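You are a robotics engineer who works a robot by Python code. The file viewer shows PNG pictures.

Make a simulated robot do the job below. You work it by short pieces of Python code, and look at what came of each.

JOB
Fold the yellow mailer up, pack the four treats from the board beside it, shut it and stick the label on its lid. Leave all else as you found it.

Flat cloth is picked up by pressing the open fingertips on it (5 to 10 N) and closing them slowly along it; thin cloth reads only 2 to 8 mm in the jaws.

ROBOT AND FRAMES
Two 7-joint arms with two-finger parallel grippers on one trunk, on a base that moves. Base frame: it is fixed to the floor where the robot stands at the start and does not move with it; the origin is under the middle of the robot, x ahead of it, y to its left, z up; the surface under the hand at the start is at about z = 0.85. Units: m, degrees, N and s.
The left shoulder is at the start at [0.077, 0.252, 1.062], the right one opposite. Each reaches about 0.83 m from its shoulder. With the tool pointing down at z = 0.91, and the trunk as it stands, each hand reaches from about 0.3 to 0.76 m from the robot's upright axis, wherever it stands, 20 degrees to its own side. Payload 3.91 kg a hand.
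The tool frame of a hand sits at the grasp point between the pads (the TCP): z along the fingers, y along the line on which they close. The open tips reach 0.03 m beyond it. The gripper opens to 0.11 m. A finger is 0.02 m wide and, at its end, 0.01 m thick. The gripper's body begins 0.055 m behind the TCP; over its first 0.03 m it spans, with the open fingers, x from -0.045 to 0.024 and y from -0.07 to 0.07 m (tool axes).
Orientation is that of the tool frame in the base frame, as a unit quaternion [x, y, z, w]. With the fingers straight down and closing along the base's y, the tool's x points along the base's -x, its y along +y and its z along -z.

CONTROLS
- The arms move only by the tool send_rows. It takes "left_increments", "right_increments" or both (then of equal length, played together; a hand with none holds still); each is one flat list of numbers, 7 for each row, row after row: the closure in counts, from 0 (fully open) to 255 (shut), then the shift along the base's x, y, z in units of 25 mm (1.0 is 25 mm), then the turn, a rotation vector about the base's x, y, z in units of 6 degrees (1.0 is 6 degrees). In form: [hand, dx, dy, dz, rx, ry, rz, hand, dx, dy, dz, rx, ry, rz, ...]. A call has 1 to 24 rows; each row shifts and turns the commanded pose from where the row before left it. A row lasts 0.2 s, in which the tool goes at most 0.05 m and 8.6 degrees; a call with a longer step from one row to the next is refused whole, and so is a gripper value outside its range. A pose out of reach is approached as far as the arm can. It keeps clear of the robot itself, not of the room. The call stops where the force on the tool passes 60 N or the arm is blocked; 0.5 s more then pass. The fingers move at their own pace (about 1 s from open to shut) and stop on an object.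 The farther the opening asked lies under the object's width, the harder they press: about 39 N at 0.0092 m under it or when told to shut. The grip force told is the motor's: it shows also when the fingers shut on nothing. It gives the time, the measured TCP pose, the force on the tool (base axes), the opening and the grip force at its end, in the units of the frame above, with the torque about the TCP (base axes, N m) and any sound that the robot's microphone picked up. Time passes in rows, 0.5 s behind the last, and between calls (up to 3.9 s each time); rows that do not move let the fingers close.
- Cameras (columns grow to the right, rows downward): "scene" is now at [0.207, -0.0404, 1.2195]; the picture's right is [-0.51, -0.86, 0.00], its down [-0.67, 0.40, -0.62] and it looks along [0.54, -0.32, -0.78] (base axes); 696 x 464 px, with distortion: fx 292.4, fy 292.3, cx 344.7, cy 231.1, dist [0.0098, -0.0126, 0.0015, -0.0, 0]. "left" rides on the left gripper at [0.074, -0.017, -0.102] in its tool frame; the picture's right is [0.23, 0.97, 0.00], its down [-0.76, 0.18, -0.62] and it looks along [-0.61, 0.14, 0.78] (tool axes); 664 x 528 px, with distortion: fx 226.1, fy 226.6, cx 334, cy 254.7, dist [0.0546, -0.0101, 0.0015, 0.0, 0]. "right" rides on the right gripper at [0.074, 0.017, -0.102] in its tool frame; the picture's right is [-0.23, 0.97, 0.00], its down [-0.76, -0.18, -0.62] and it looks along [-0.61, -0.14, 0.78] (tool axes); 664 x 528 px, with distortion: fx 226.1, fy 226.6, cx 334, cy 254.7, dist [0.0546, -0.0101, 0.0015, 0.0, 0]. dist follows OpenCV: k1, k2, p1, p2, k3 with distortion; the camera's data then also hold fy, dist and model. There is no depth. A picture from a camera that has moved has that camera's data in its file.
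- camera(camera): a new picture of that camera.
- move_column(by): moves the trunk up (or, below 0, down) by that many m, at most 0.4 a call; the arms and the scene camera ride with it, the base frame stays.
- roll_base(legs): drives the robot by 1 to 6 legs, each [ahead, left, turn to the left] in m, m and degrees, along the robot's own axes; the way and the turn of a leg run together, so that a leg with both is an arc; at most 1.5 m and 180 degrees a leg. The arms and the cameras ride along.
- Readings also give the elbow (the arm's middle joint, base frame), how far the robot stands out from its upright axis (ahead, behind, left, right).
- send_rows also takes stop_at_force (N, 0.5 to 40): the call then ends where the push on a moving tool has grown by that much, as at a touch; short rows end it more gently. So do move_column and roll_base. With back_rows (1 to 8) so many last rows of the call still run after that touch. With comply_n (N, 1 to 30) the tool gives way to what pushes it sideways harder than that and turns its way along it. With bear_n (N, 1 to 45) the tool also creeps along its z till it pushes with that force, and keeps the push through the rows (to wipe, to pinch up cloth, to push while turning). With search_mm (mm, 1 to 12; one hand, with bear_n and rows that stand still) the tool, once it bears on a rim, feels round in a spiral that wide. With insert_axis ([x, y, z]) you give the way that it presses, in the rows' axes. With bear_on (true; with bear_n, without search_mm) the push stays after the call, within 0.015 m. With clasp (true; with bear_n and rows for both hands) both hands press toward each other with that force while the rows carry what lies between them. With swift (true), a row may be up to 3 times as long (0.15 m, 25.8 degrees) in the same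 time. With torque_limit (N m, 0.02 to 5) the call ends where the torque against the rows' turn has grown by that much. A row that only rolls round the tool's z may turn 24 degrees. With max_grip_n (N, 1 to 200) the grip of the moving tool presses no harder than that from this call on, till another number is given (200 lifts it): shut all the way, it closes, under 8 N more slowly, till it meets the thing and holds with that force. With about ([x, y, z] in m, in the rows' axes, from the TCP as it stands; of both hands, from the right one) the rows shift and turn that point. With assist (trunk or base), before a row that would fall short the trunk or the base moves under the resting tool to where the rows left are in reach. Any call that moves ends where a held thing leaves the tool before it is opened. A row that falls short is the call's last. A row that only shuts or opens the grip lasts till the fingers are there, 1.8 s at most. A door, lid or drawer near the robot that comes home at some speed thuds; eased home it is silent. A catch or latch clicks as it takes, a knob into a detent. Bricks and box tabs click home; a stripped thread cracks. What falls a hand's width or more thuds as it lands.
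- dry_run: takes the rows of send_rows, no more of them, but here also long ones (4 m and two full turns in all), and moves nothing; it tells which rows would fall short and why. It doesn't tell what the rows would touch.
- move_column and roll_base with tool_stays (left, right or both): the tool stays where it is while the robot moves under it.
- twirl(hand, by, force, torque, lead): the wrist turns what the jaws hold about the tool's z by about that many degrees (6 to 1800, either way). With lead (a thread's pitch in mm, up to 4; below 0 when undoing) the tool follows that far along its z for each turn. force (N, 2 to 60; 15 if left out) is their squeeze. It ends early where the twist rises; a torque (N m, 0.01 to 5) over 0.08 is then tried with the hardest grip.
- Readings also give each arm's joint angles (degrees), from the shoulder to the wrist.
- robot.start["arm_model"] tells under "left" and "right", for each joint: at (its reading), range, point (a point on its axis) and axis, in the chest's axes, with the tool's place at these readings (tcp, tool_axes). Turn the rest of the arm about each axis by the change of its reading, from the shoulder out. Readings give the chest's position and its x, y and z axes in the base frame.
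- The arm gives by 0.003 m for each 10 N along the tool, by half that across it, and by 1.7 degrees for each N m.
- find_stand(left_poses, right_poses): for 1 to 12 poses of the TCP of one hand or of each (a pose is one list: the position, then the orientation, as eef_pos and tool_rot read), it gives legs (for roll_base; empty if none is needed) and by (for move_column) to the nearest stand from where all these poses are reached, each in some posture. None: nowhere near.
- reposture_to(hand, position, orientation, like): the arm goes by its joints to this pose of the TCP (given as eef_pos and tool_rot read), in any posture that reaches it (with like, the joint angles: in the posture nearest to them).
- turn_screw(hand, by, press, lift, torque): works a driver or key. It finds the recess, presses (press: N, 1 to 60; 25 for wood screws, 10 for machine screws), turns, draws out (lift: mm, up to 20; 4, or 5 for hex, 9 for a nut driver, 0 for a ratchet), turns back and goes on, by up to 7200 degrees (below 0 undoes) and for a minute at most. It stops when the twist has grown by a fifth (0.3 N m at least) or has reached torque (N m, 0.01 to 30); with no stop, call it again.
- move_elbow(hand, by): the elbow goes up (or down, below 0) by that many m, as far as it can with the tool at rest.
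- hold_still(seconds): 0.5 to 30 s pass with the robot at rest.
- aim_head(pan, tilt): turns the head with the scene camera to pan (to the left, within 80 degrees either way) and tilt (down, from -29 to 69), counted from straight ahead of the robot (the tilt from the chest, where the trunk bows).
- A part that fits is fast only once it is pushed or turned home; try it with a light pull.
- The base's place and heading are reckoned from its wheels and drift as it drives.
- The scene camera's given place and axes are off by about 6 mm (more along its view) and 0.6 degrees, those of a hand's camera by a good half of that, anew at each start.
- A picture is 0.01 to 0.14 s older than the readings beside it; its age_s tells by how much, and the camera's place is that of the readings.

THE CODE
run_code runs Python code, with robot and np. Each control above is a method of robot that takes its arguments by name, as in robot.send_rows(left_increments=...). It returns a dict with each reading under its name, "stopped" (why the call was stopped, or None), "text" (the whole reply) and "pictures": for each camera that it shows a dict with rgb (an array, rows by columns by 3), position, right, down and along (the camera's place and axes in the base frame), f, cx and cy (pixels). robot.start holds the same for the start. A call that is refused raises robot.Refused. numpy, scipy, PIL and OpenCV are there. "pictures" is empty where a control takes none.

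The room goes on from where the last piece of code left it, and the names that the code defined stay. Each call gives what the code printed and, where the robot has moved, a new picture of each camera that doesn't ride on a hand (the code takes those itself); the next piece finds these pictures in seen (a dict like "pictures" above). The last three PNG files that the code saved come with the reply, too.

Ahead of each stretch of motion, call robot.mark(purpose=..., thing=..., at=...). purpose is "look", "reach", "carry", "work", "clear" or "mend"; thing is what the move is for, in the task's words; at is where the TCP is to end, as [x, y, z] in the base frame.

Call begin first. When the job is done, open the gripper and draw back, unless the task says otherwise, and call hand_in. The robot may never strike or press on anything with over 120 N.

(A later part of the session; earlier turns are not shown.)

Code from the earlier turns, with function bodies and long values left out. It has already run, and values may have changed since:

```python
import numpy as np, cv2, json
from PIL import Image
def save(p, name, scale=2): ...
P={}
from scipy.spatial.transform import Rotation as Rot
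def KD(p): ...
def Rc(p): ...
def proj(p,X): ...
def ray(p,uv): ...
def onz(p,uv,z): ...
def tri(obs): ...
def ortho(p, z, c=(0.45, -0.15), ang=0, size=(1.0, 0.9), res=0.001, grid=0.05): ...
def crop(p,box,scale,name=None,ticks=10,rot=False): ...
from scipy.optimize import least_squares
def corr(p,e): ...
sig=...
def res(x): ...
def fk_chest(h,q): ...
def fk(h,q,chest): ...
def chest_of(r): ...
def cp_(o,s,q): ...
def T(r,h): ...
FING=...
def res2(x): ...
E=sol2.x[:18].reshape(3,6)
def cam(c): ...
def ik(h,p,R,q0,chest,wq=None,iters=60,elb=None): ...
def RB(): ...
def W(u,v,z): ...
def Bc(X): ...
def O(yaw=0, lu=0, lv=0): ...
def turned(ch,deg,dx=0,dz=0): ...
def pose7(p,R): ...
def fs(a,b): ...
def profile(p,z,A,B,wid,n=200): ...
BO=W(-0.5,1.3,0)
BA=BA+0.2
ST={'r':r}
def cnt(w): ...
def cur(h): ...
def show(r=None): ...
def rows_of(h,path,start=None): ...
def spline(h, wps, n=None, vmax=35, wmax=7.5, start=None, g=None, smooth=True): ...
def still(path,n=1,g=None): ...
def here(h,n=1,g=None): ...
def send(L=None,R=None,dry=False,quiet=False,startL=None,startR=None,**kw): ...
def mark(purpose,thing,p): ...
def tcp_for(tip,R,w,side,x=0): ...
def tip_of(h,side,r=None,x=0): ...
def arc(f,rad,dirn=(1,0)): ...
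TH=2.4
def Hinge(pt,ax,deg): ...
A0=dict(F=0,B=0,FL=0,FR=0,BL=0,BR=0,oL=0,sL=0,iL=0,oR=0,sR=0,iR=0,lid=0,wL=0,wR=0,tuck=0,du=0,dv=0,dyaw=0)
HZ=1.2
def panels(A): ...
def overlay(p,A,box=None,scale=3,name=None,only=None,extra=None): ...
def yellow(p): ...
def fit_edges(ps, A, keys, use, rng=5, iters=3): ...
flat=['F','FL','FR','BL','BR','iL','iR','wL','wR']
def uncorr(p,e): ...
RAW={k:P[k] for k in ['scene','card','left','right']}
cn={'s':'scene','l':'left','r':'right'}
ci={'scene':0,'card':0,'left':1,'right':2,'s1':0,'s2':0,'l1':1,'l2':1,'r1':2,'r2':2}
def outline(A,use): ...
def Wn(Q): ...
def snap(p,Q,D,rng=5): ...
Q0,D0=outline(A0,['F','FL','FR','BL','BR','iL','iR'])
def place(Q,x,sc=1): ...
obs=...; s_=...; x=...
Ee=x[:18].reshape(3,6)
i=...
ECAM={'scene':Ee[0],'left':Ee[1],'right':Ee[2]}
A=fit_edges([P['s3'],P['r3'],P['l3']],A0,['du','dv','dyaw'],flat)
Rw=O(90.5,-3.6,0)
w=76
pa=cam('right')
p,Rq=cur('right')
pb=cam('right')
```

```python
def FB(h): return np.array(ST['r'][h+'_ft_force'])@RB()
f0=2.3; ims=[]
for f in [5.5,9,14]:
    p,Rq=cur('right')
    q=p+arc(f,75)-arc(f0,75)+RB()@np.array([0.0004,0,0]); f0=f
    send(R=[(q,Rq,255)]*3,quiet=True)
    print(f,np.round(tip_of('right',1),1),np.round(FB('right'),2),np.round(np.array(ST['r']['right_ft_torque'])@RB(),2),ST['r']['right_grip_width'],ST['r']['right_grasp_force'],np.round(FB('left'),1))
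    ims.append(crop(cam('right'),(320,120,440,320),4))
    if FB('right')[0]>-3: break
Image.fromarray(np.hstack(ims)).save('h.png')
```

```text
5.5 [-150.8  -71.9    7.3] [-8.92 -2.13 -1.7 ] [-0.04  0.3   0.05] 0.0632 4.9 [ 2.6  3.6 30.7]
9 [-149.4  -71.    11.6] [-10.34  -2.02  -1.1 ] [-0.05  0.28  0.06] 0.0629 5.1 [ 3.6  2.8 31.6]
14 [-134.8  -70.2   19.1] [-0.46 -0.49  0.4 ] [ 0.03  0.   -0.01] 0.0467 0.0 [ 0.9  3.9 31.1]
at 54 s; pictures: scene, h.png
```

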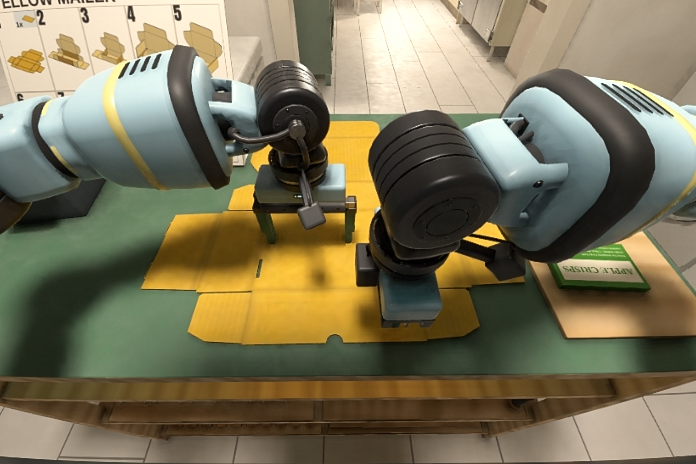

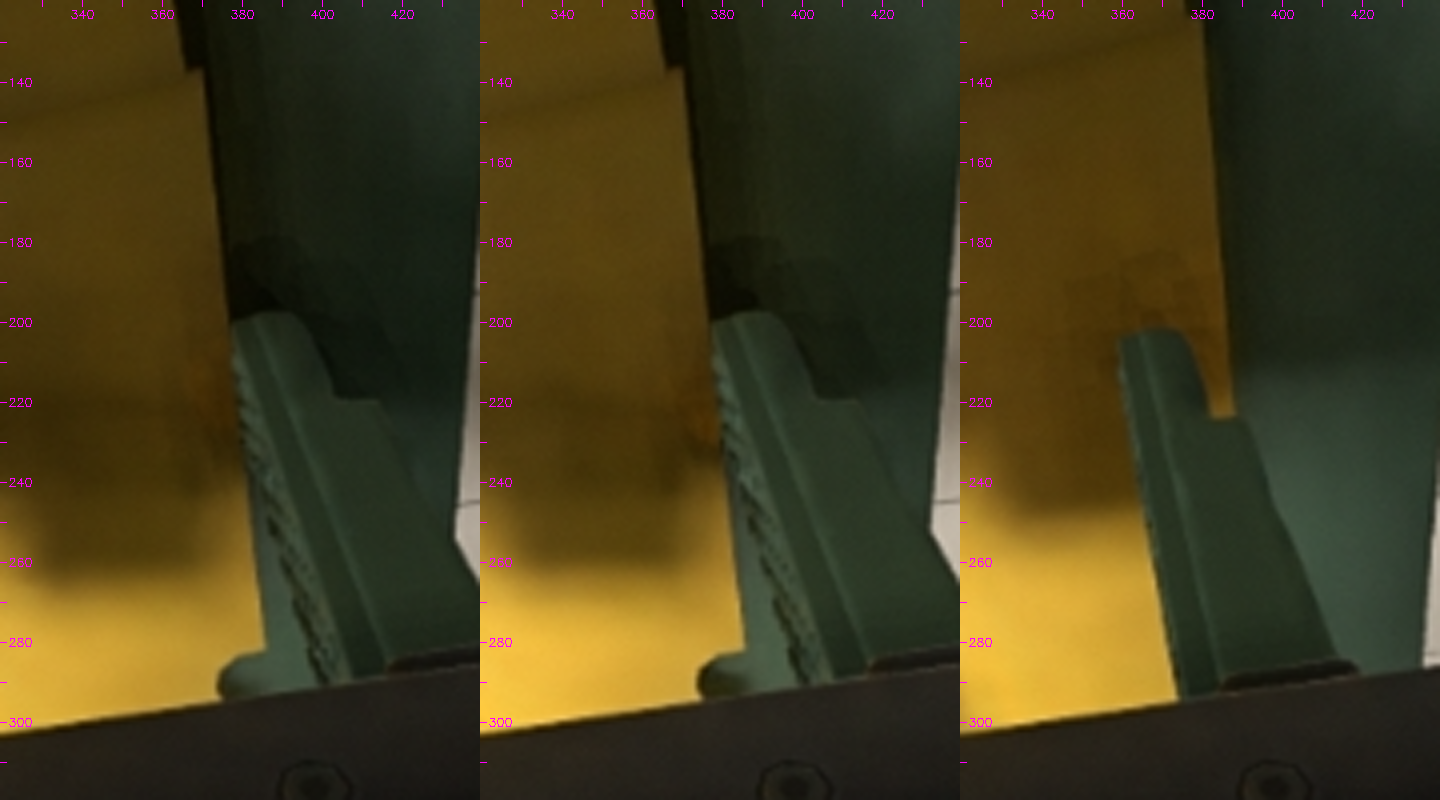

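```python
P['s5']=cam('scene'); P['r5']=cam('right'); P['l5']=cam('left')
show()
A=fit_edges([P['s5']],A,['du','dv','dyaw'],['BL','BR','iL','iR','wL','wR','oL','oR','tuck'])
for nm in ['s3','s4','s5','l3','l5']:
    print(nm,end=' '); A_=fit_edges([P[nm]],A,['F'],['F','FL','FR'])
Image.fromarray(np.vstack([crop(P[k],(170,270,500,360),4) for k in ['s3','s4','s5']])).save('c1.png')
Image.fromarray(np.hstack([crop(P[k],(150,0,664,300),2) for k in ['l3','l5']])).save('c2.png')
```

```text
t 53.0 stopped: None
  left uvz [11.3 40.3 32.5] yaw 0.3 lu -0.7 lv -0.0 F [ 0.9  3.9 31.1] T [0.2  0.12 0.06] w 109.7 g 0.1 q [122, 21, -89, 97, -90, 91, -103]
  right uvz [-113.5  -69.9   50.6] yaw 90.7 lu -3.7 lv 0.1 F [-0.5 -0.5  0.4] T [ 0.03  0.   -0.01] w 46.7 g 0.0 q [124, 25, -87, 125, 90, -93, 9]
  > right joints allow a turn about the tool's z of: [160.0, -180.0]
{'du': 0.01, 'dv': -0.73, 'dyaw': 0.67} n 123 med 0.21
s3 {'F': 0.28} n 77 med 0.2
s4 {'F': 2.55} n 59 med 0.21
s5 {'F': 0.96} n 72 med 0.22
l3 {'F': 0.0} n 1 med 0.0
l5 {'F': 25.58} n 7 med 0.18
at 56 s; pictures: c1.png
```

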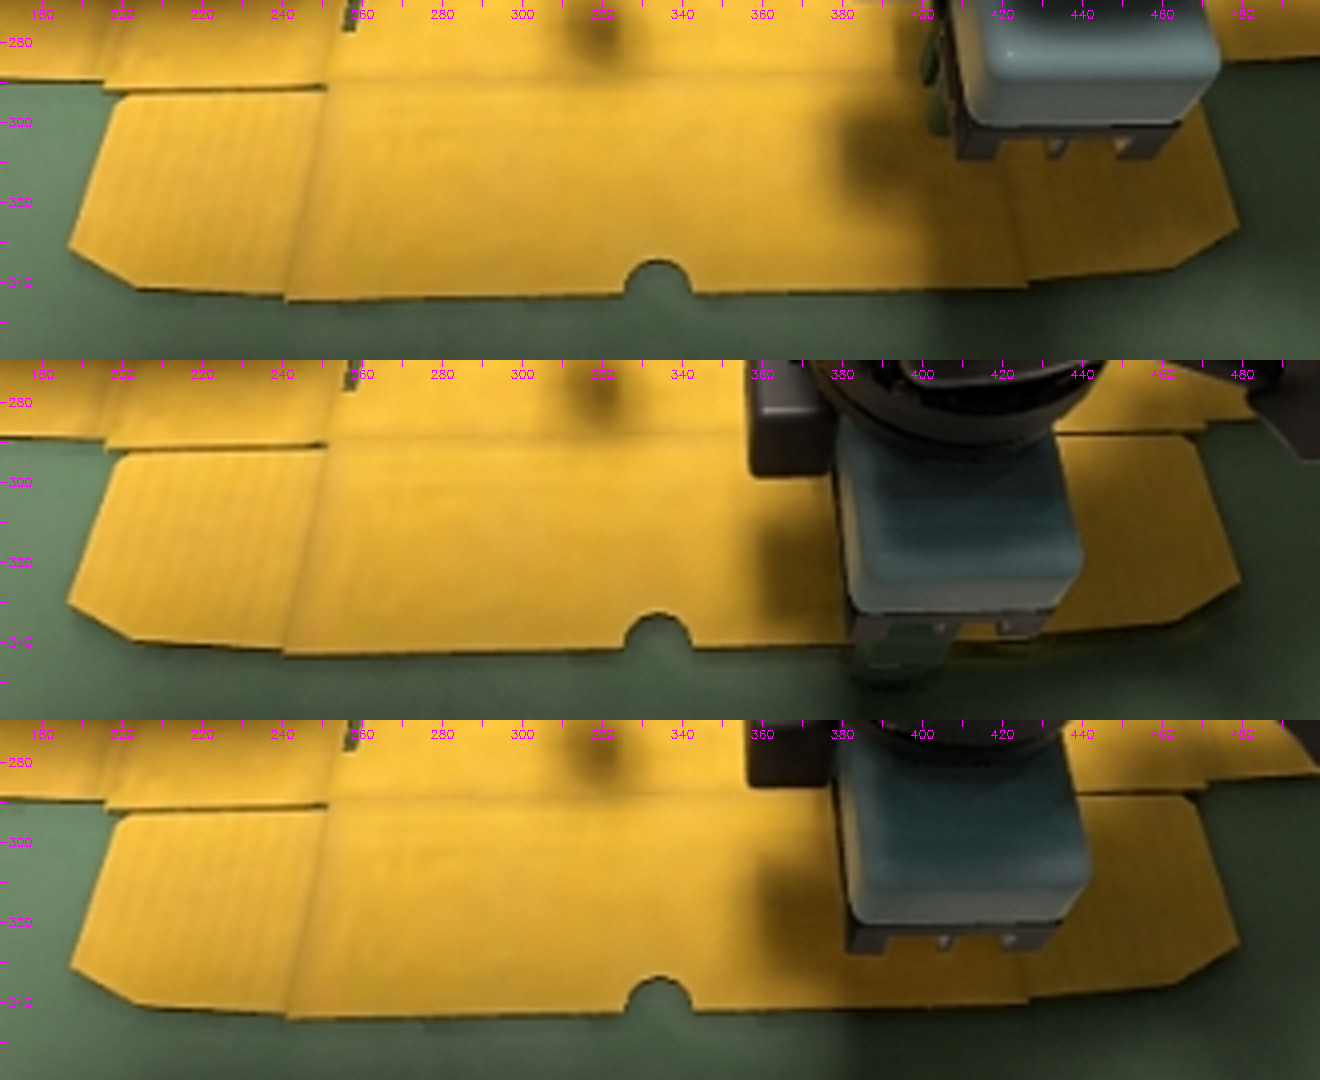

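```python
p,Rq=cur('left')
tgt=p+RB()@np.array([-0.049,0,0])
mark('carry','yellow mailer: slide it till its front wall overhangs',tgt)
Lp=[(p+[0,0,0.002],Rq,0),(p+[0,0,0.004],Rq,0)]+spline('left',[(tgt+[0,0,0.004],Rq)],n=7,start=(p+[0,0,0.004],Rq))
send(L=Lp,bear_n=10)
P['s6']=cam('scene')
for du in (0,-48):
    A_=fit_edges([P['s6']],dict(A,du=du),['du','dv','dyaw'],flat+['oL','oR','tuck'])
```

```text
t 57.8 stopped: None
  left uvz [-35.2  40.7  33.5] yaw 0.2 lu -0.7 lv -0.1 F [ 4.5 -0.1 10.8] T [ 0.06 -0.03 -0.01] w 109.9 g 0.1 q [122, 23, -88, 108, -90, 92, -95]
  right uvz [-112.5  -70.8   50.9] yaw 90.7 lu -3.4 lv 0.1 F [ 0.9 -0.   0.3] T [-0.02  0.   -0.01] w 0.0 g 11.1 q [124, 25, -87, 125, 91, -93, 8]
  > left joints allow a turn about the tool's z of: [70.0, -260.0]
{'du': 4.09, 'dv': 0.22, 'dyaw': 1.3} n 60 med 0.84
{'du': -47.19, 'dv': -1.09, 'dyaw': 1.11} n 78 med 0.75
at 58 s; pictures: scene
```

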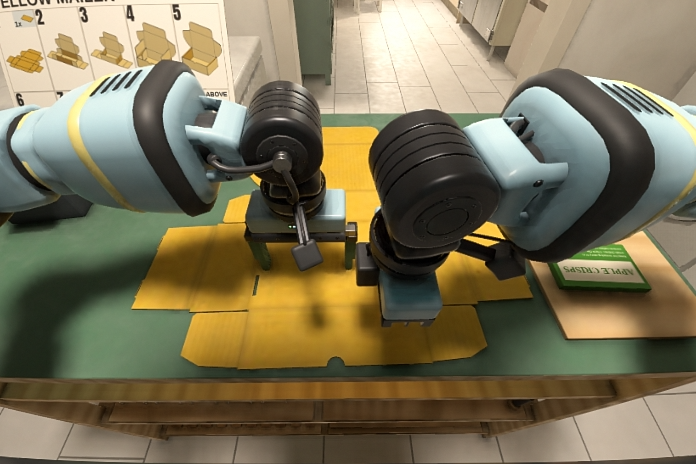

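```python
for du in (-20,-25):
    A=fit_edges([P['s6']],dict(A,du=du),['du','dv','dyaw'],flat+['oL','oR','tuck'])
overlay(P['s6'],A,(100,100,580,400),3,'o1.png');
```

```text
{'du': -25.78, 'dv': -0.69, 'dyaw': 1.25} n 208 med 0.26
{'du': -25.78, 'dv': -0.69, 'dyaw': 1.25} n 208 med 0.24
at 58 s; pictures: o1.png
```

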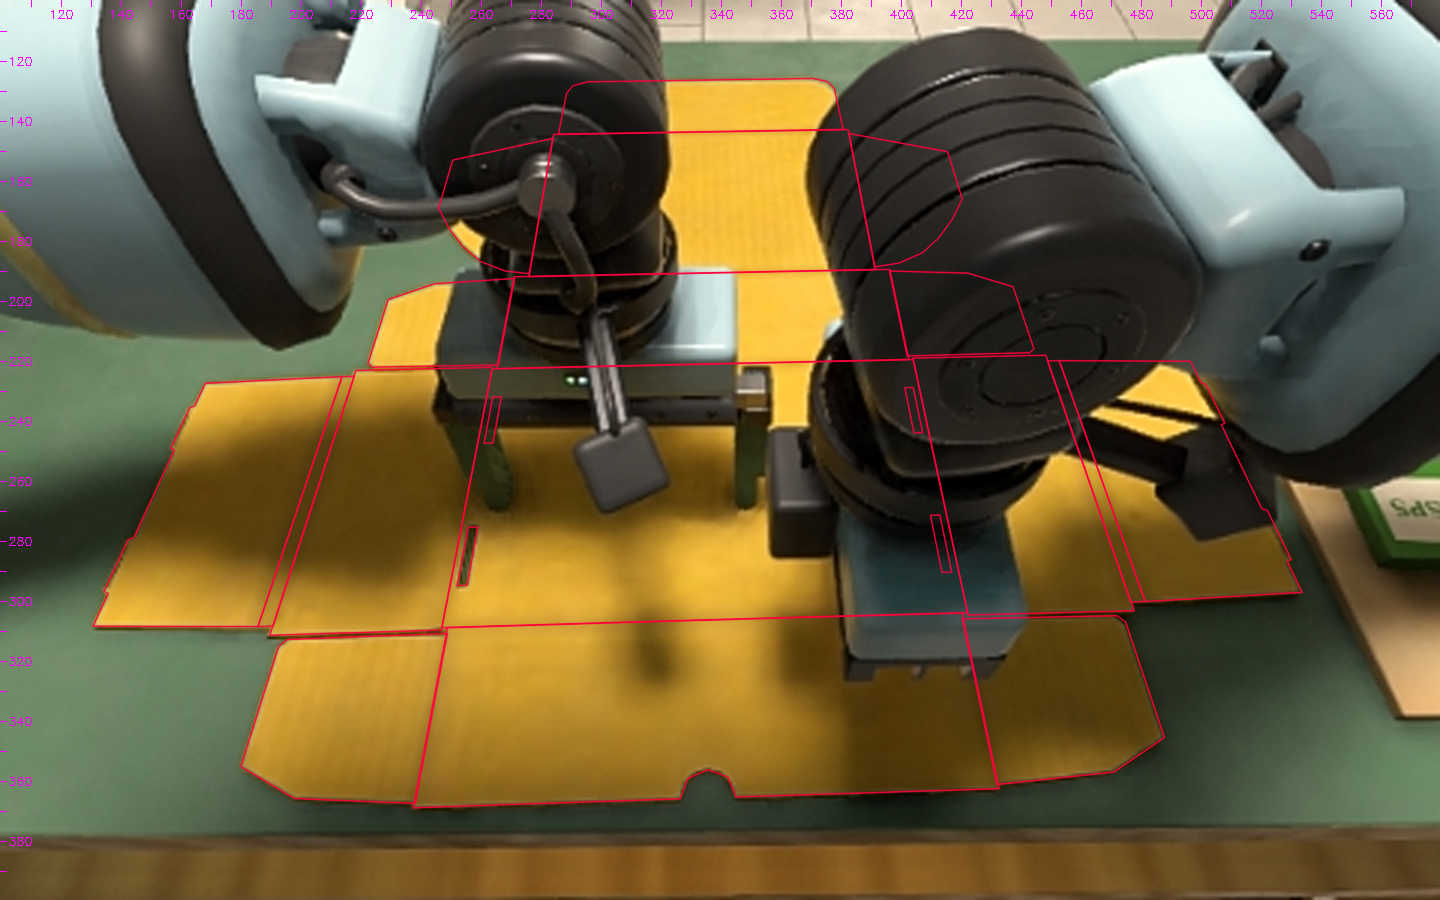

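```python
p_=P['s6']
for x in (250,340,420,480):
    col=p_['rgb'][366:392,x-3:x+4].astype(float).mean(1); gr=col[:,1]-col[:,0]
    i=np.where(gr[3:]>8)[0].max()+3
    print(x,i+366.5,np.round(Bc(onz(p_,[(x,i+366.5)],0.850)[0]),1))
p,Rq=cur('left')
tgt=p+RB()@np.array([-0.036,0,0])
mark('carry','yellow mailer: slide it till its front wall overhangs',tgt)
send(L=spline('left',[(tgt,O(-0.8))],n=6),bear_n=16)
P['s6']=cam('scene')
A=fit_edges([P['s6']],dict(A,du=-45),['du','dv','dyaw'],flat+['oL','oR','tuck'])
overlay(P['s6'],A,(100,100,580,400),3,'o1.png');
```

```text
250 375.5 [-186.7   95.8    0. ]
340 374.5 [-186.6   -9.2    0. ]
420 374.5 [-187.4 -102.8    0. ]
480 373.5 [-186.8 -173.4    0. ]
t 59.5 stopped: None
  left uvz [-71.   39.6  33.9] yaw -0.8 lu -0.1 lv -0.0 F [ 6.7  1.4 14.5] T [ 0.08 -0.13 -0.02] w 109.9 g 0.2 q [122, 24, -88, 114, -89, 92, -89]
  right uvz [-112.5  -70.6   50.7] yaw 90.7 lu -3.4 lv 0.1 F [-0.6 -0.2 -0.1] T [-0.02  0.02  0.01] w 0.0 g 10.9 q [124, 25, -87, 125, 91, -93, 8]
  > left joints allow a turn about the tool's z of: [80.0, -260.0]
{'du': -47.79, 'dv': -1.44, 'dyaw': 1.6} n 137 med 0.24
at 59 s; pictures: scene, o1.png
```

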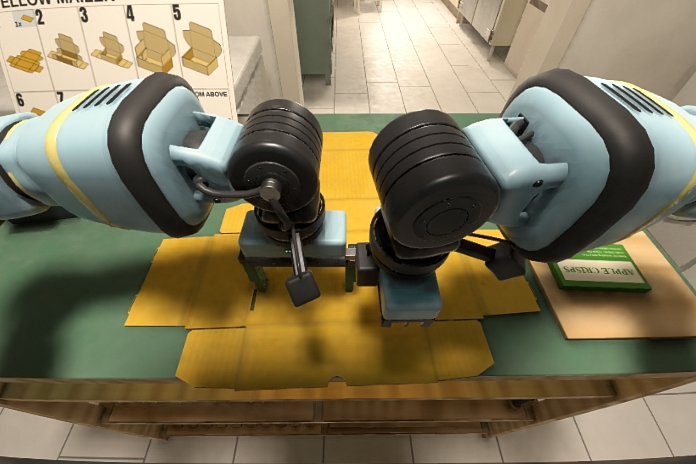

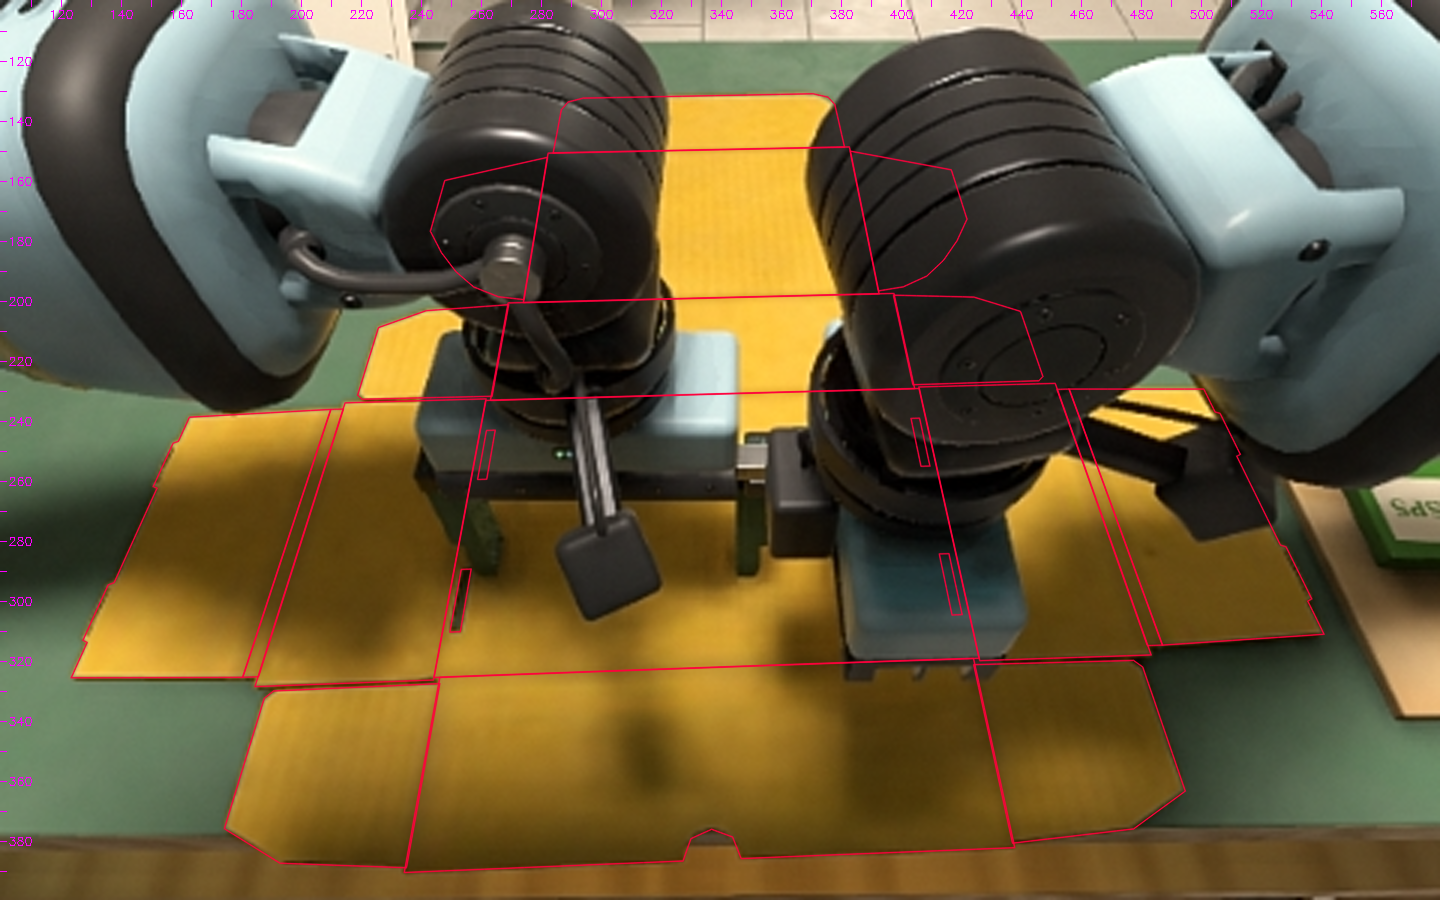

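```python
TO,TA=BO.copy(),BA
def rebase():
    global BO,BA,A
    BO=W(A['du'],A['dv'],0); BA=BA+A['dyaw']; A=dict(A,du=0,dv=0,dyaw=0)
rebase(); show()
Rw=O(90,-11,0); w=100
Rp=spline('right',[(tcp_for((-158,-87,18),O(90,-8,0),w,1),O(90,-8,0),cnt(w)),(tcp_for((-157,-87,5),Rw,w,1),Rw),(tcp_for((-153.5,-87,-12),Rw,w,1),Rw)],n=9,vmax=20)
Rp=Rp[:3]+[Rp[3]]+Rp[3:]
d=send(R=Rp,dry=True)
for q,Q,g in Rp: print(np.round(Bc(q)),np.round(Bc(q+Q@np.array([0,.05,.03]))))
```

```text
t 59.5 stopped: None
  left uvz [-22.1  41.7  33.9] yaw -2.4 lu -0.1 lv -0.0 F [ 6.8  1.2 14.5] T [ 0.08 -0.13 -0.02] w 109.9 g 0.2 q [122, 24, -88, 114, -89, 92, -89]
  right uvz [-66.6 -67.3  50.7] yaw 89.1 lu -3.4 lv 0.2 F [-0.6 -0.2 -0.1] T [-0.02  0.02  0.01] w 0.0 g 10.9 q [124, 25, -87, 125, 91, -93, 8]
  > left joints allow a turn about the tool's z of: [80.0, -260.0]
dry 10 rows: every row is in reach
[-72. -69.  51.] [-120.  -69.   18.]
[-81. -73.  52.] [-128.  -73.   18.]
[-90. -77.  53.] [-137.  -77.   18.]
[-99. -81.  54.] [-146.  -81.   18.]
[-99. -81.  54.] [-146.  -81.   18.]
[-109.  -85.   54.] [-154.  -85.   18.]
[-113.  -87.   49.] [-157.  -87.   11.]
[-113.  -87.   39.] [-156.  -87.   -0.]
[-111.  -87.   31.] [-154.  -87.   -8.]
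[-110.  -87.   27.] [-153.  -87.  -12.]
at 59 s; pictures: scene
```

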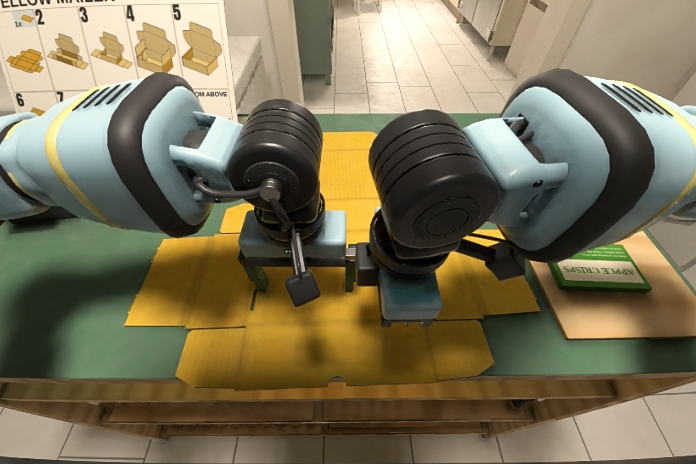

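```python
mark('work','yellow mailer: hold its bottom down',cur('left')[0])
send(L=here('left',3),bear_n=34,bear_on=True,quiet=True)
Rp=spline('right',[(tcp_for((-158,-87,18),O(90,-8,0),w,1),O(90,-8,0),cnt(w)),(tcp_for((-157,-87,5),Rw,w,1),Rw),(tcp_for((-153.5,-87,-12),Rw,w,1),Rw)],n=10,vmax=20)
mark('reach','front wall of the mailer',Rp[-1][0])
send(R=Rp,max_grip_n=200,quiet=True); print(tip_of('right',1),FB('right'))
send(R=here('right',3,255),max_grip_n=5)
print(tip_of('right',1))
crop(cam('right'),(240,120,500,320),4,'h.png');
```

```text
[-153.9685614   -86.16937398  -12.01775222] [-0.8875911   0.43838571 -1.3       ]
t 68.2 stopped: None
  left uvz [-22.4  41.7  33.7] yaw -2.1 lu -0.7 lv 0.0 F [ 7.3  3.4 33.6] T [ 0.16 -0.13 -0.02] w 109.7 g 0.0 q [122, 24, -88, 115, -90, 92, -89]
  right uvz [-114.4  -86.6   27.2] yaw 89.9 lu -10.8 lv -0.0 F [-9.4 -1.7 -1.3] T [-0.06  0.23  0.13] w 80.5 g 4.4 q [123, 28, -91, 140, 80, -92, 20]
  > right joints allow a turn about the tool's z of: [150.0, -190.0]
[-148.3308198   -86.57240994   -9.78638072]
at 69 s; pictures: scene, h.png
```

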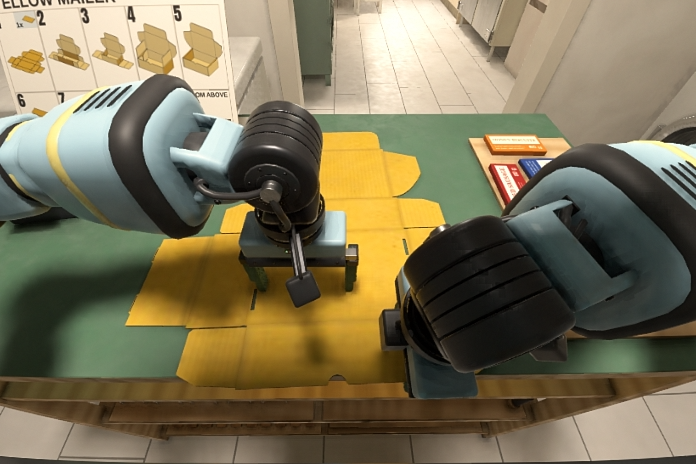

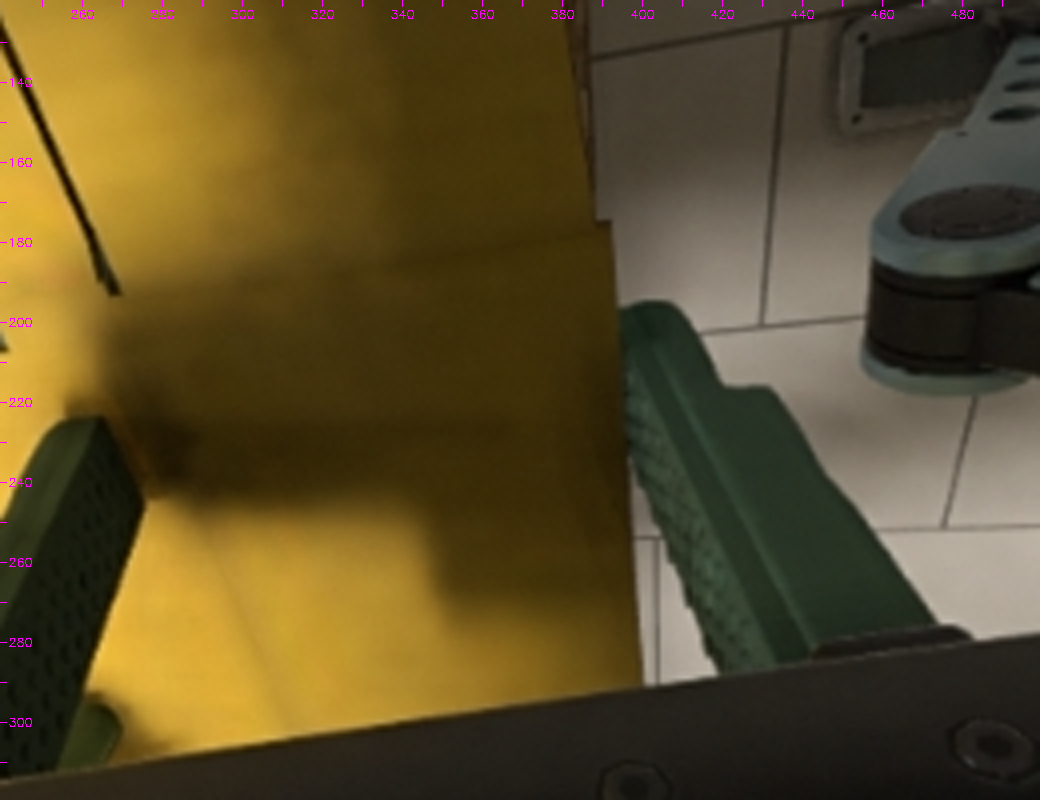

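```python
p0,Rq=cur('right')
phis=[3,8,14,20,26,32,38,44,50,55]
Rpath=[(p0+arc(f,75)-RB()@np.array([0.00008*f,0,0]),Rq,255) for f in phis]
mark('work','front wall of the mailer: fold it up',Rpath[-1][0])
send(R=still(Rpath,2))
print(tip_of('right',1))
P['r7']=cam('right'); save(P['r7'],'h.png'); P['s7']=cam('scene')
```

```text
t 72.9 stopped: None
  left uvz [-22.3  41.6  33.7] yaw -2.1 lu -0.6 lv 0.0 F [ 6.9  2.4 33.4] T [ 0.25 -0.05  0.02] w 109.7 g 0.1 q [122, 24, -88, 114, -90, 92, -89]
  right uvz [-82.8 -85.7  87.3] yaw 89.8 lu -11.1 lv -0.2 F [-4.5  0.1  1.6] T [-0.01  0.12  0.03] w 65.4 g 2.1 q [129, 29, -83, 134, 90, -95, 13]
  > right joints allow a turn about the tool's z of: [160.0, -180.0]
[-109.17255643  -85.43585726   51.58594191]
at 75 s; pictures: scene, h.png
```

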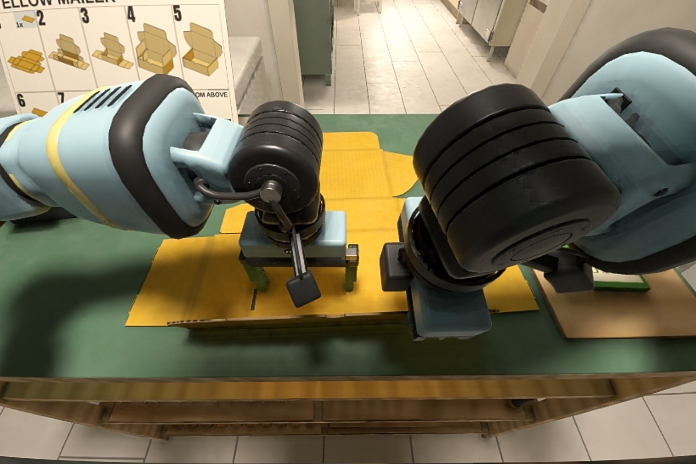

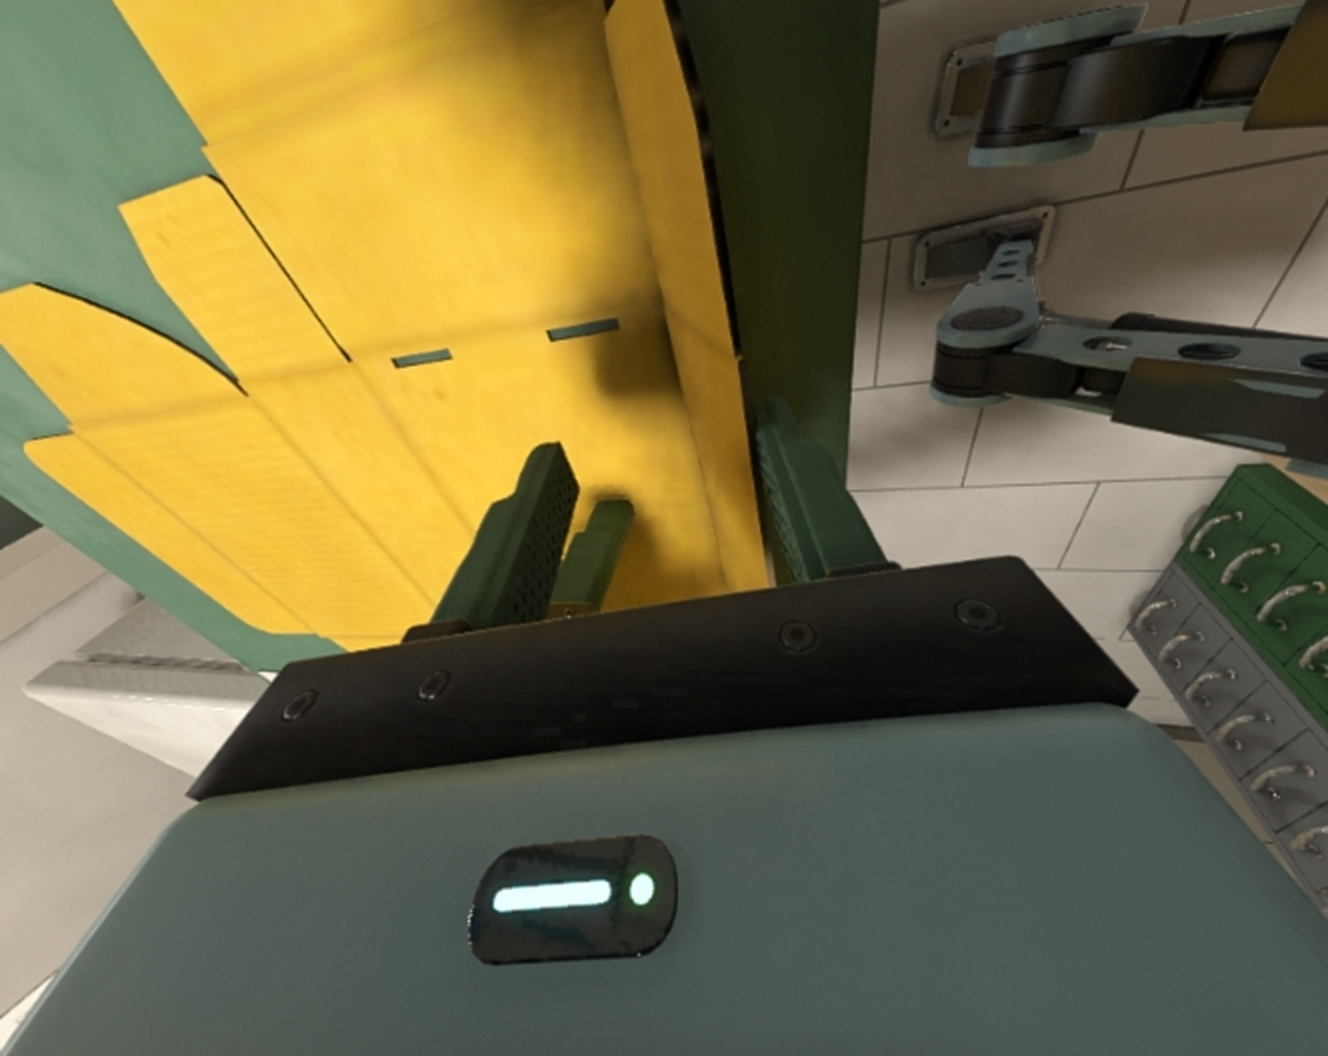

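```python
def now():
    r=robot.camera(camera='right')
    if 'right_eef_pos' in r: ST['r']=r
    return r
r_=now(); print(r_.keys()); print(tip_of('right',1),ST['r']['right_grip_width'])
```

```text
dict_keys(['stopped', 'text', 'taken', 'pictures'])
[-109.17255643  -85.43585726   51.58594191] 0.0654
at 77 s; pictures: none, as the robot has not moved
```

```python
Rw=O(90,-9,0); w=26
Rp=spline('right',[(tcp_for((-58.3,-88,53),Rw,w,1),Rw,cnt(w))],n=5)
mark('work','front wall of the mailer: fold it past upright',Rp[-1][0])
send(R=still(Rp,2),max_grip_n=200); print(tip_of('right',1))
P['r8']=cam('right'); P['s8']=cam('scene')
w=44
Rp=spline('right',[(tcp_for((-92,-92,53),Rw,w,1),Rw,cnt(w))],n=4)
mark('clear','front wall of the mailer',Rp[-1][0])
send(R=Rp); print(tip_of('right',1))
P['r9']=cam('right'); P['s9']=cam('scene')
Image.fromarray(np.hstack([overlay(P['r8'],dict(A,F=110),(200,0,460,300),3),overlay(P['r9'],dict(A,F=90),(200,0,460,300),3)])).save('h.png')
overlay(P['s9'],dict(A,F=90),(100,200,580,400),3,'o1.png');
```

```text
t 79.0 stopped: None
  left uvz [-22.4  41.6  33.7] yaw -2.0 lu -0.6 lv 0.0 F [ 6.9  2.  32.9] T [ 0.19 -0.06  0.05] w 109.7 g 0.0 q [122, 24, -88, 115, -90, 92, -89]
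  right uvz [-50.3 -87.   84.4] yaw 90.2 lu -9.1 lv -0.1 F [-3.6  2.7 -0.9] T [ 0.02  0.13 -0.01] w 26.8 g 1.9 q [129, 29, -84, 127, 91, -94, 5]
  > right joints allow a turn about the tool's z of: [160.0, -160.0]
[-58.76783988 -86.97804293  52.65676181]
t 80.1 stopped: None
  left uvz [-22.4  41.6  33.7] yaw -2.0 lu -0.6 lv 0.0 F [ 6.5  1.6 34.1] T [ 0.22 -0.04  0.05] w 109.7 g 0.1 q [122, 24, -88, 115, -90, 92, -89]
  right uvz [-73.5 -93.5  86.1] yaw 89.6 lu -9.1 lv -0.1 F [ 0.   0.  -0.4] T [ 0.03 -0.01  0.02] w 43.7 g 0.5 q [129, 30, -84, 131, 92, -95, 10]
  > right joints allow a turn about the tool's z of: [160.0, -180.0]
[-90.35399395 -93.31043669  53.01932166]
at 80 s; pictures: scene, h.png, o1.png
```

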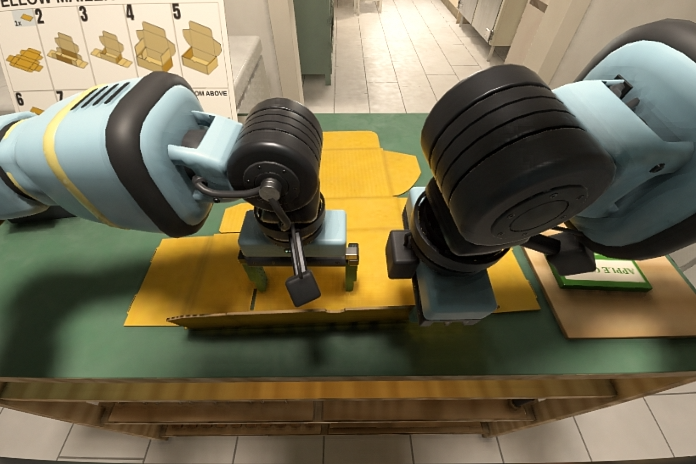

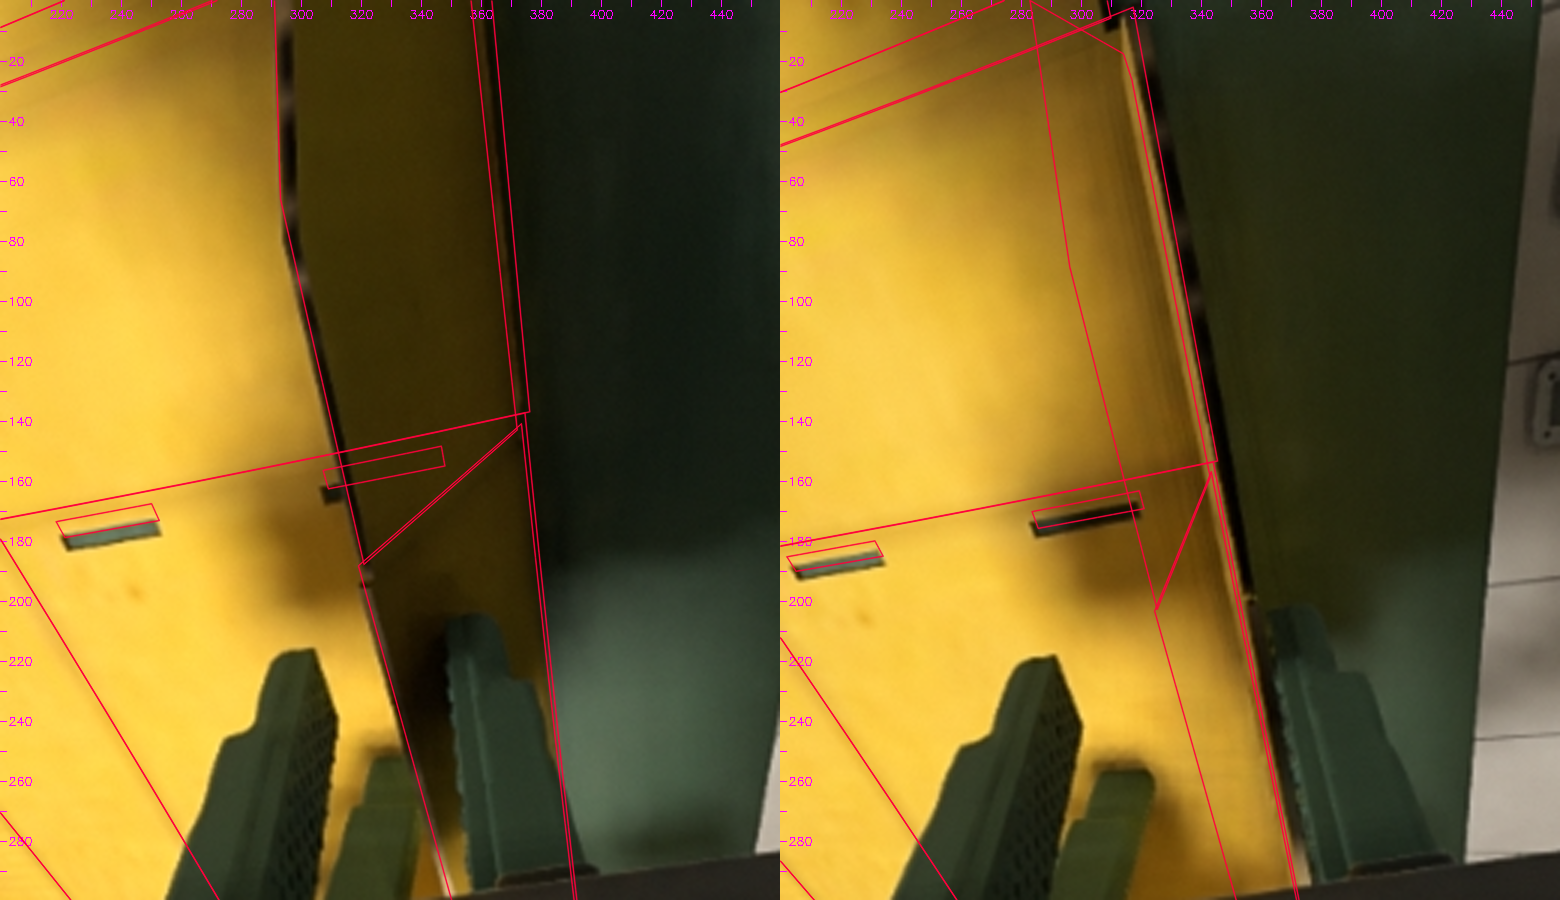

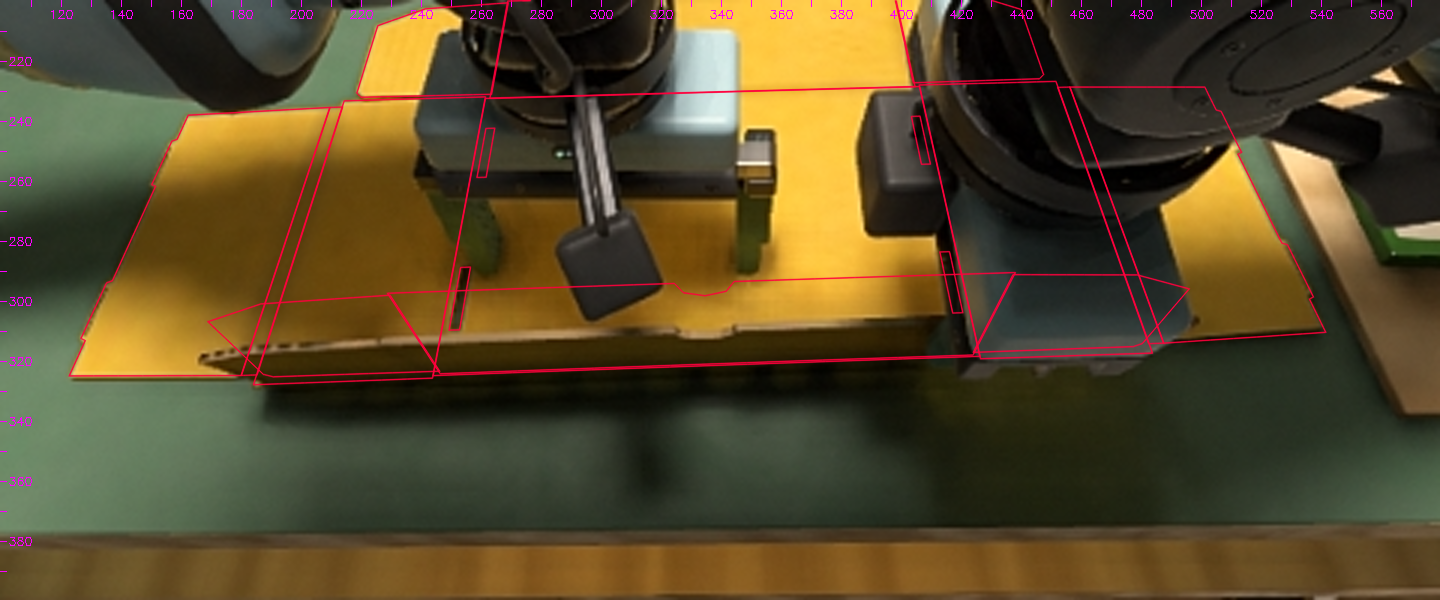

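```python
def wall_pt(phi,r,t=1.2):
    f=np.radians(phi); return -76.7-r*np.cos(f)-t*np.sin(f), HZ+r*np.sin(f)-t*np.cos(f)
Rw=O(90,-9,0); w=30
u1,z1=wall_pt(100,54); u2,z2=wall_pt(122,54)
Rp=spline('right',[(tcp_for((u1,-92,z1),Rw,w,1),Rw,cnt(w)),(tcp_for((u2,-92,z2),Rw,w,1),Rw)],n=6)
mark('work','front wall of the mailer: fold it past upright',Rp[-1][0])
send(R=still(Rp,4)); print(tip_of('right',1))
P['r8']=cam('right'); P['s8']=cam('scene')
w=60; Rw2=O(90,-3,0)
Rp=spline('right',[(tcp_for((-90,-100,48),Rw,45,1),Rw,cnt(w)),(tcp_for((-108,-163,30),Rw2,w,1),Rw2)],n=7)
mark('reach','right front ear of the mailer',Rp[-1][0])
send(R=Rp); print(tip_of('right',1))
P['r9']=cam('right'); P['s9']=cam('scene')
Image.fromarray(np.hstack([overlay(P['r8'],dict(A,F=122),(200,0,460,300),3),overlay(P['r9'],dict(A,F=85),(200,0,460,300),3)])).save('h.png')
Image.fromarray(np.vstack([overlay(P['s8'],dict(A,F=122),(100,220,580,370),3),overlay(P['s9'],dict(A,F=85),(100,220,580,370),3)])).save('o1.png')
```

```text
t 82.2 stopped: None
  left uvz [-22.4  41.6  33.7] yaw -2.0 lu -0.6 lv 0.0 F [ 6.7  2.9 33.6] T [ 0.18 -0.13  0.06] w 109.7 g 0.1 q [122, 24, -88, 115, -90, 92, -89]
  right uvz [-41.1 -91.2  79.3] yaw 90.3 lu -9.0 lv 0.4 F [-2.8  0.5  3.3] T [-0.    0.13 -0.01] w 30.1 g 1.4 q [128, 30, -85, 125, 90, -95, 3]
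  > right joints allow a turn about the tool's z of: [160.0, -160.0]
[-51.22169502 -91.43886431  47.31170697]
t 84.0 stopped: None
  left uvz [-22.2  41.5  33.7] yaw -2.1 lu -0.2 lv -0.0 F [ 3.5  2.8 34.2] T [ 0.23 -0.09  0.22] w 109.7 g 0.0 q [122, 24, -88, 114, -89, 92, -89]
  right uvz [ -79.5 -164.3   62.9] yaw 89.7 lu -3.1 lv -0.3 F [ 0.  -0.1  0.1] T [-0.02 -0.02  0.  ] w 60.7 g 0.0 q [126, 45, -84, 135, 94, -94, -1]
  > right joints allow a turn about the tool's z of: [170.0, -170.0]
[-108.24279435 -163.96001768   31.32183376]
at 84 s; pictures: scene, h.png, o1.png
```

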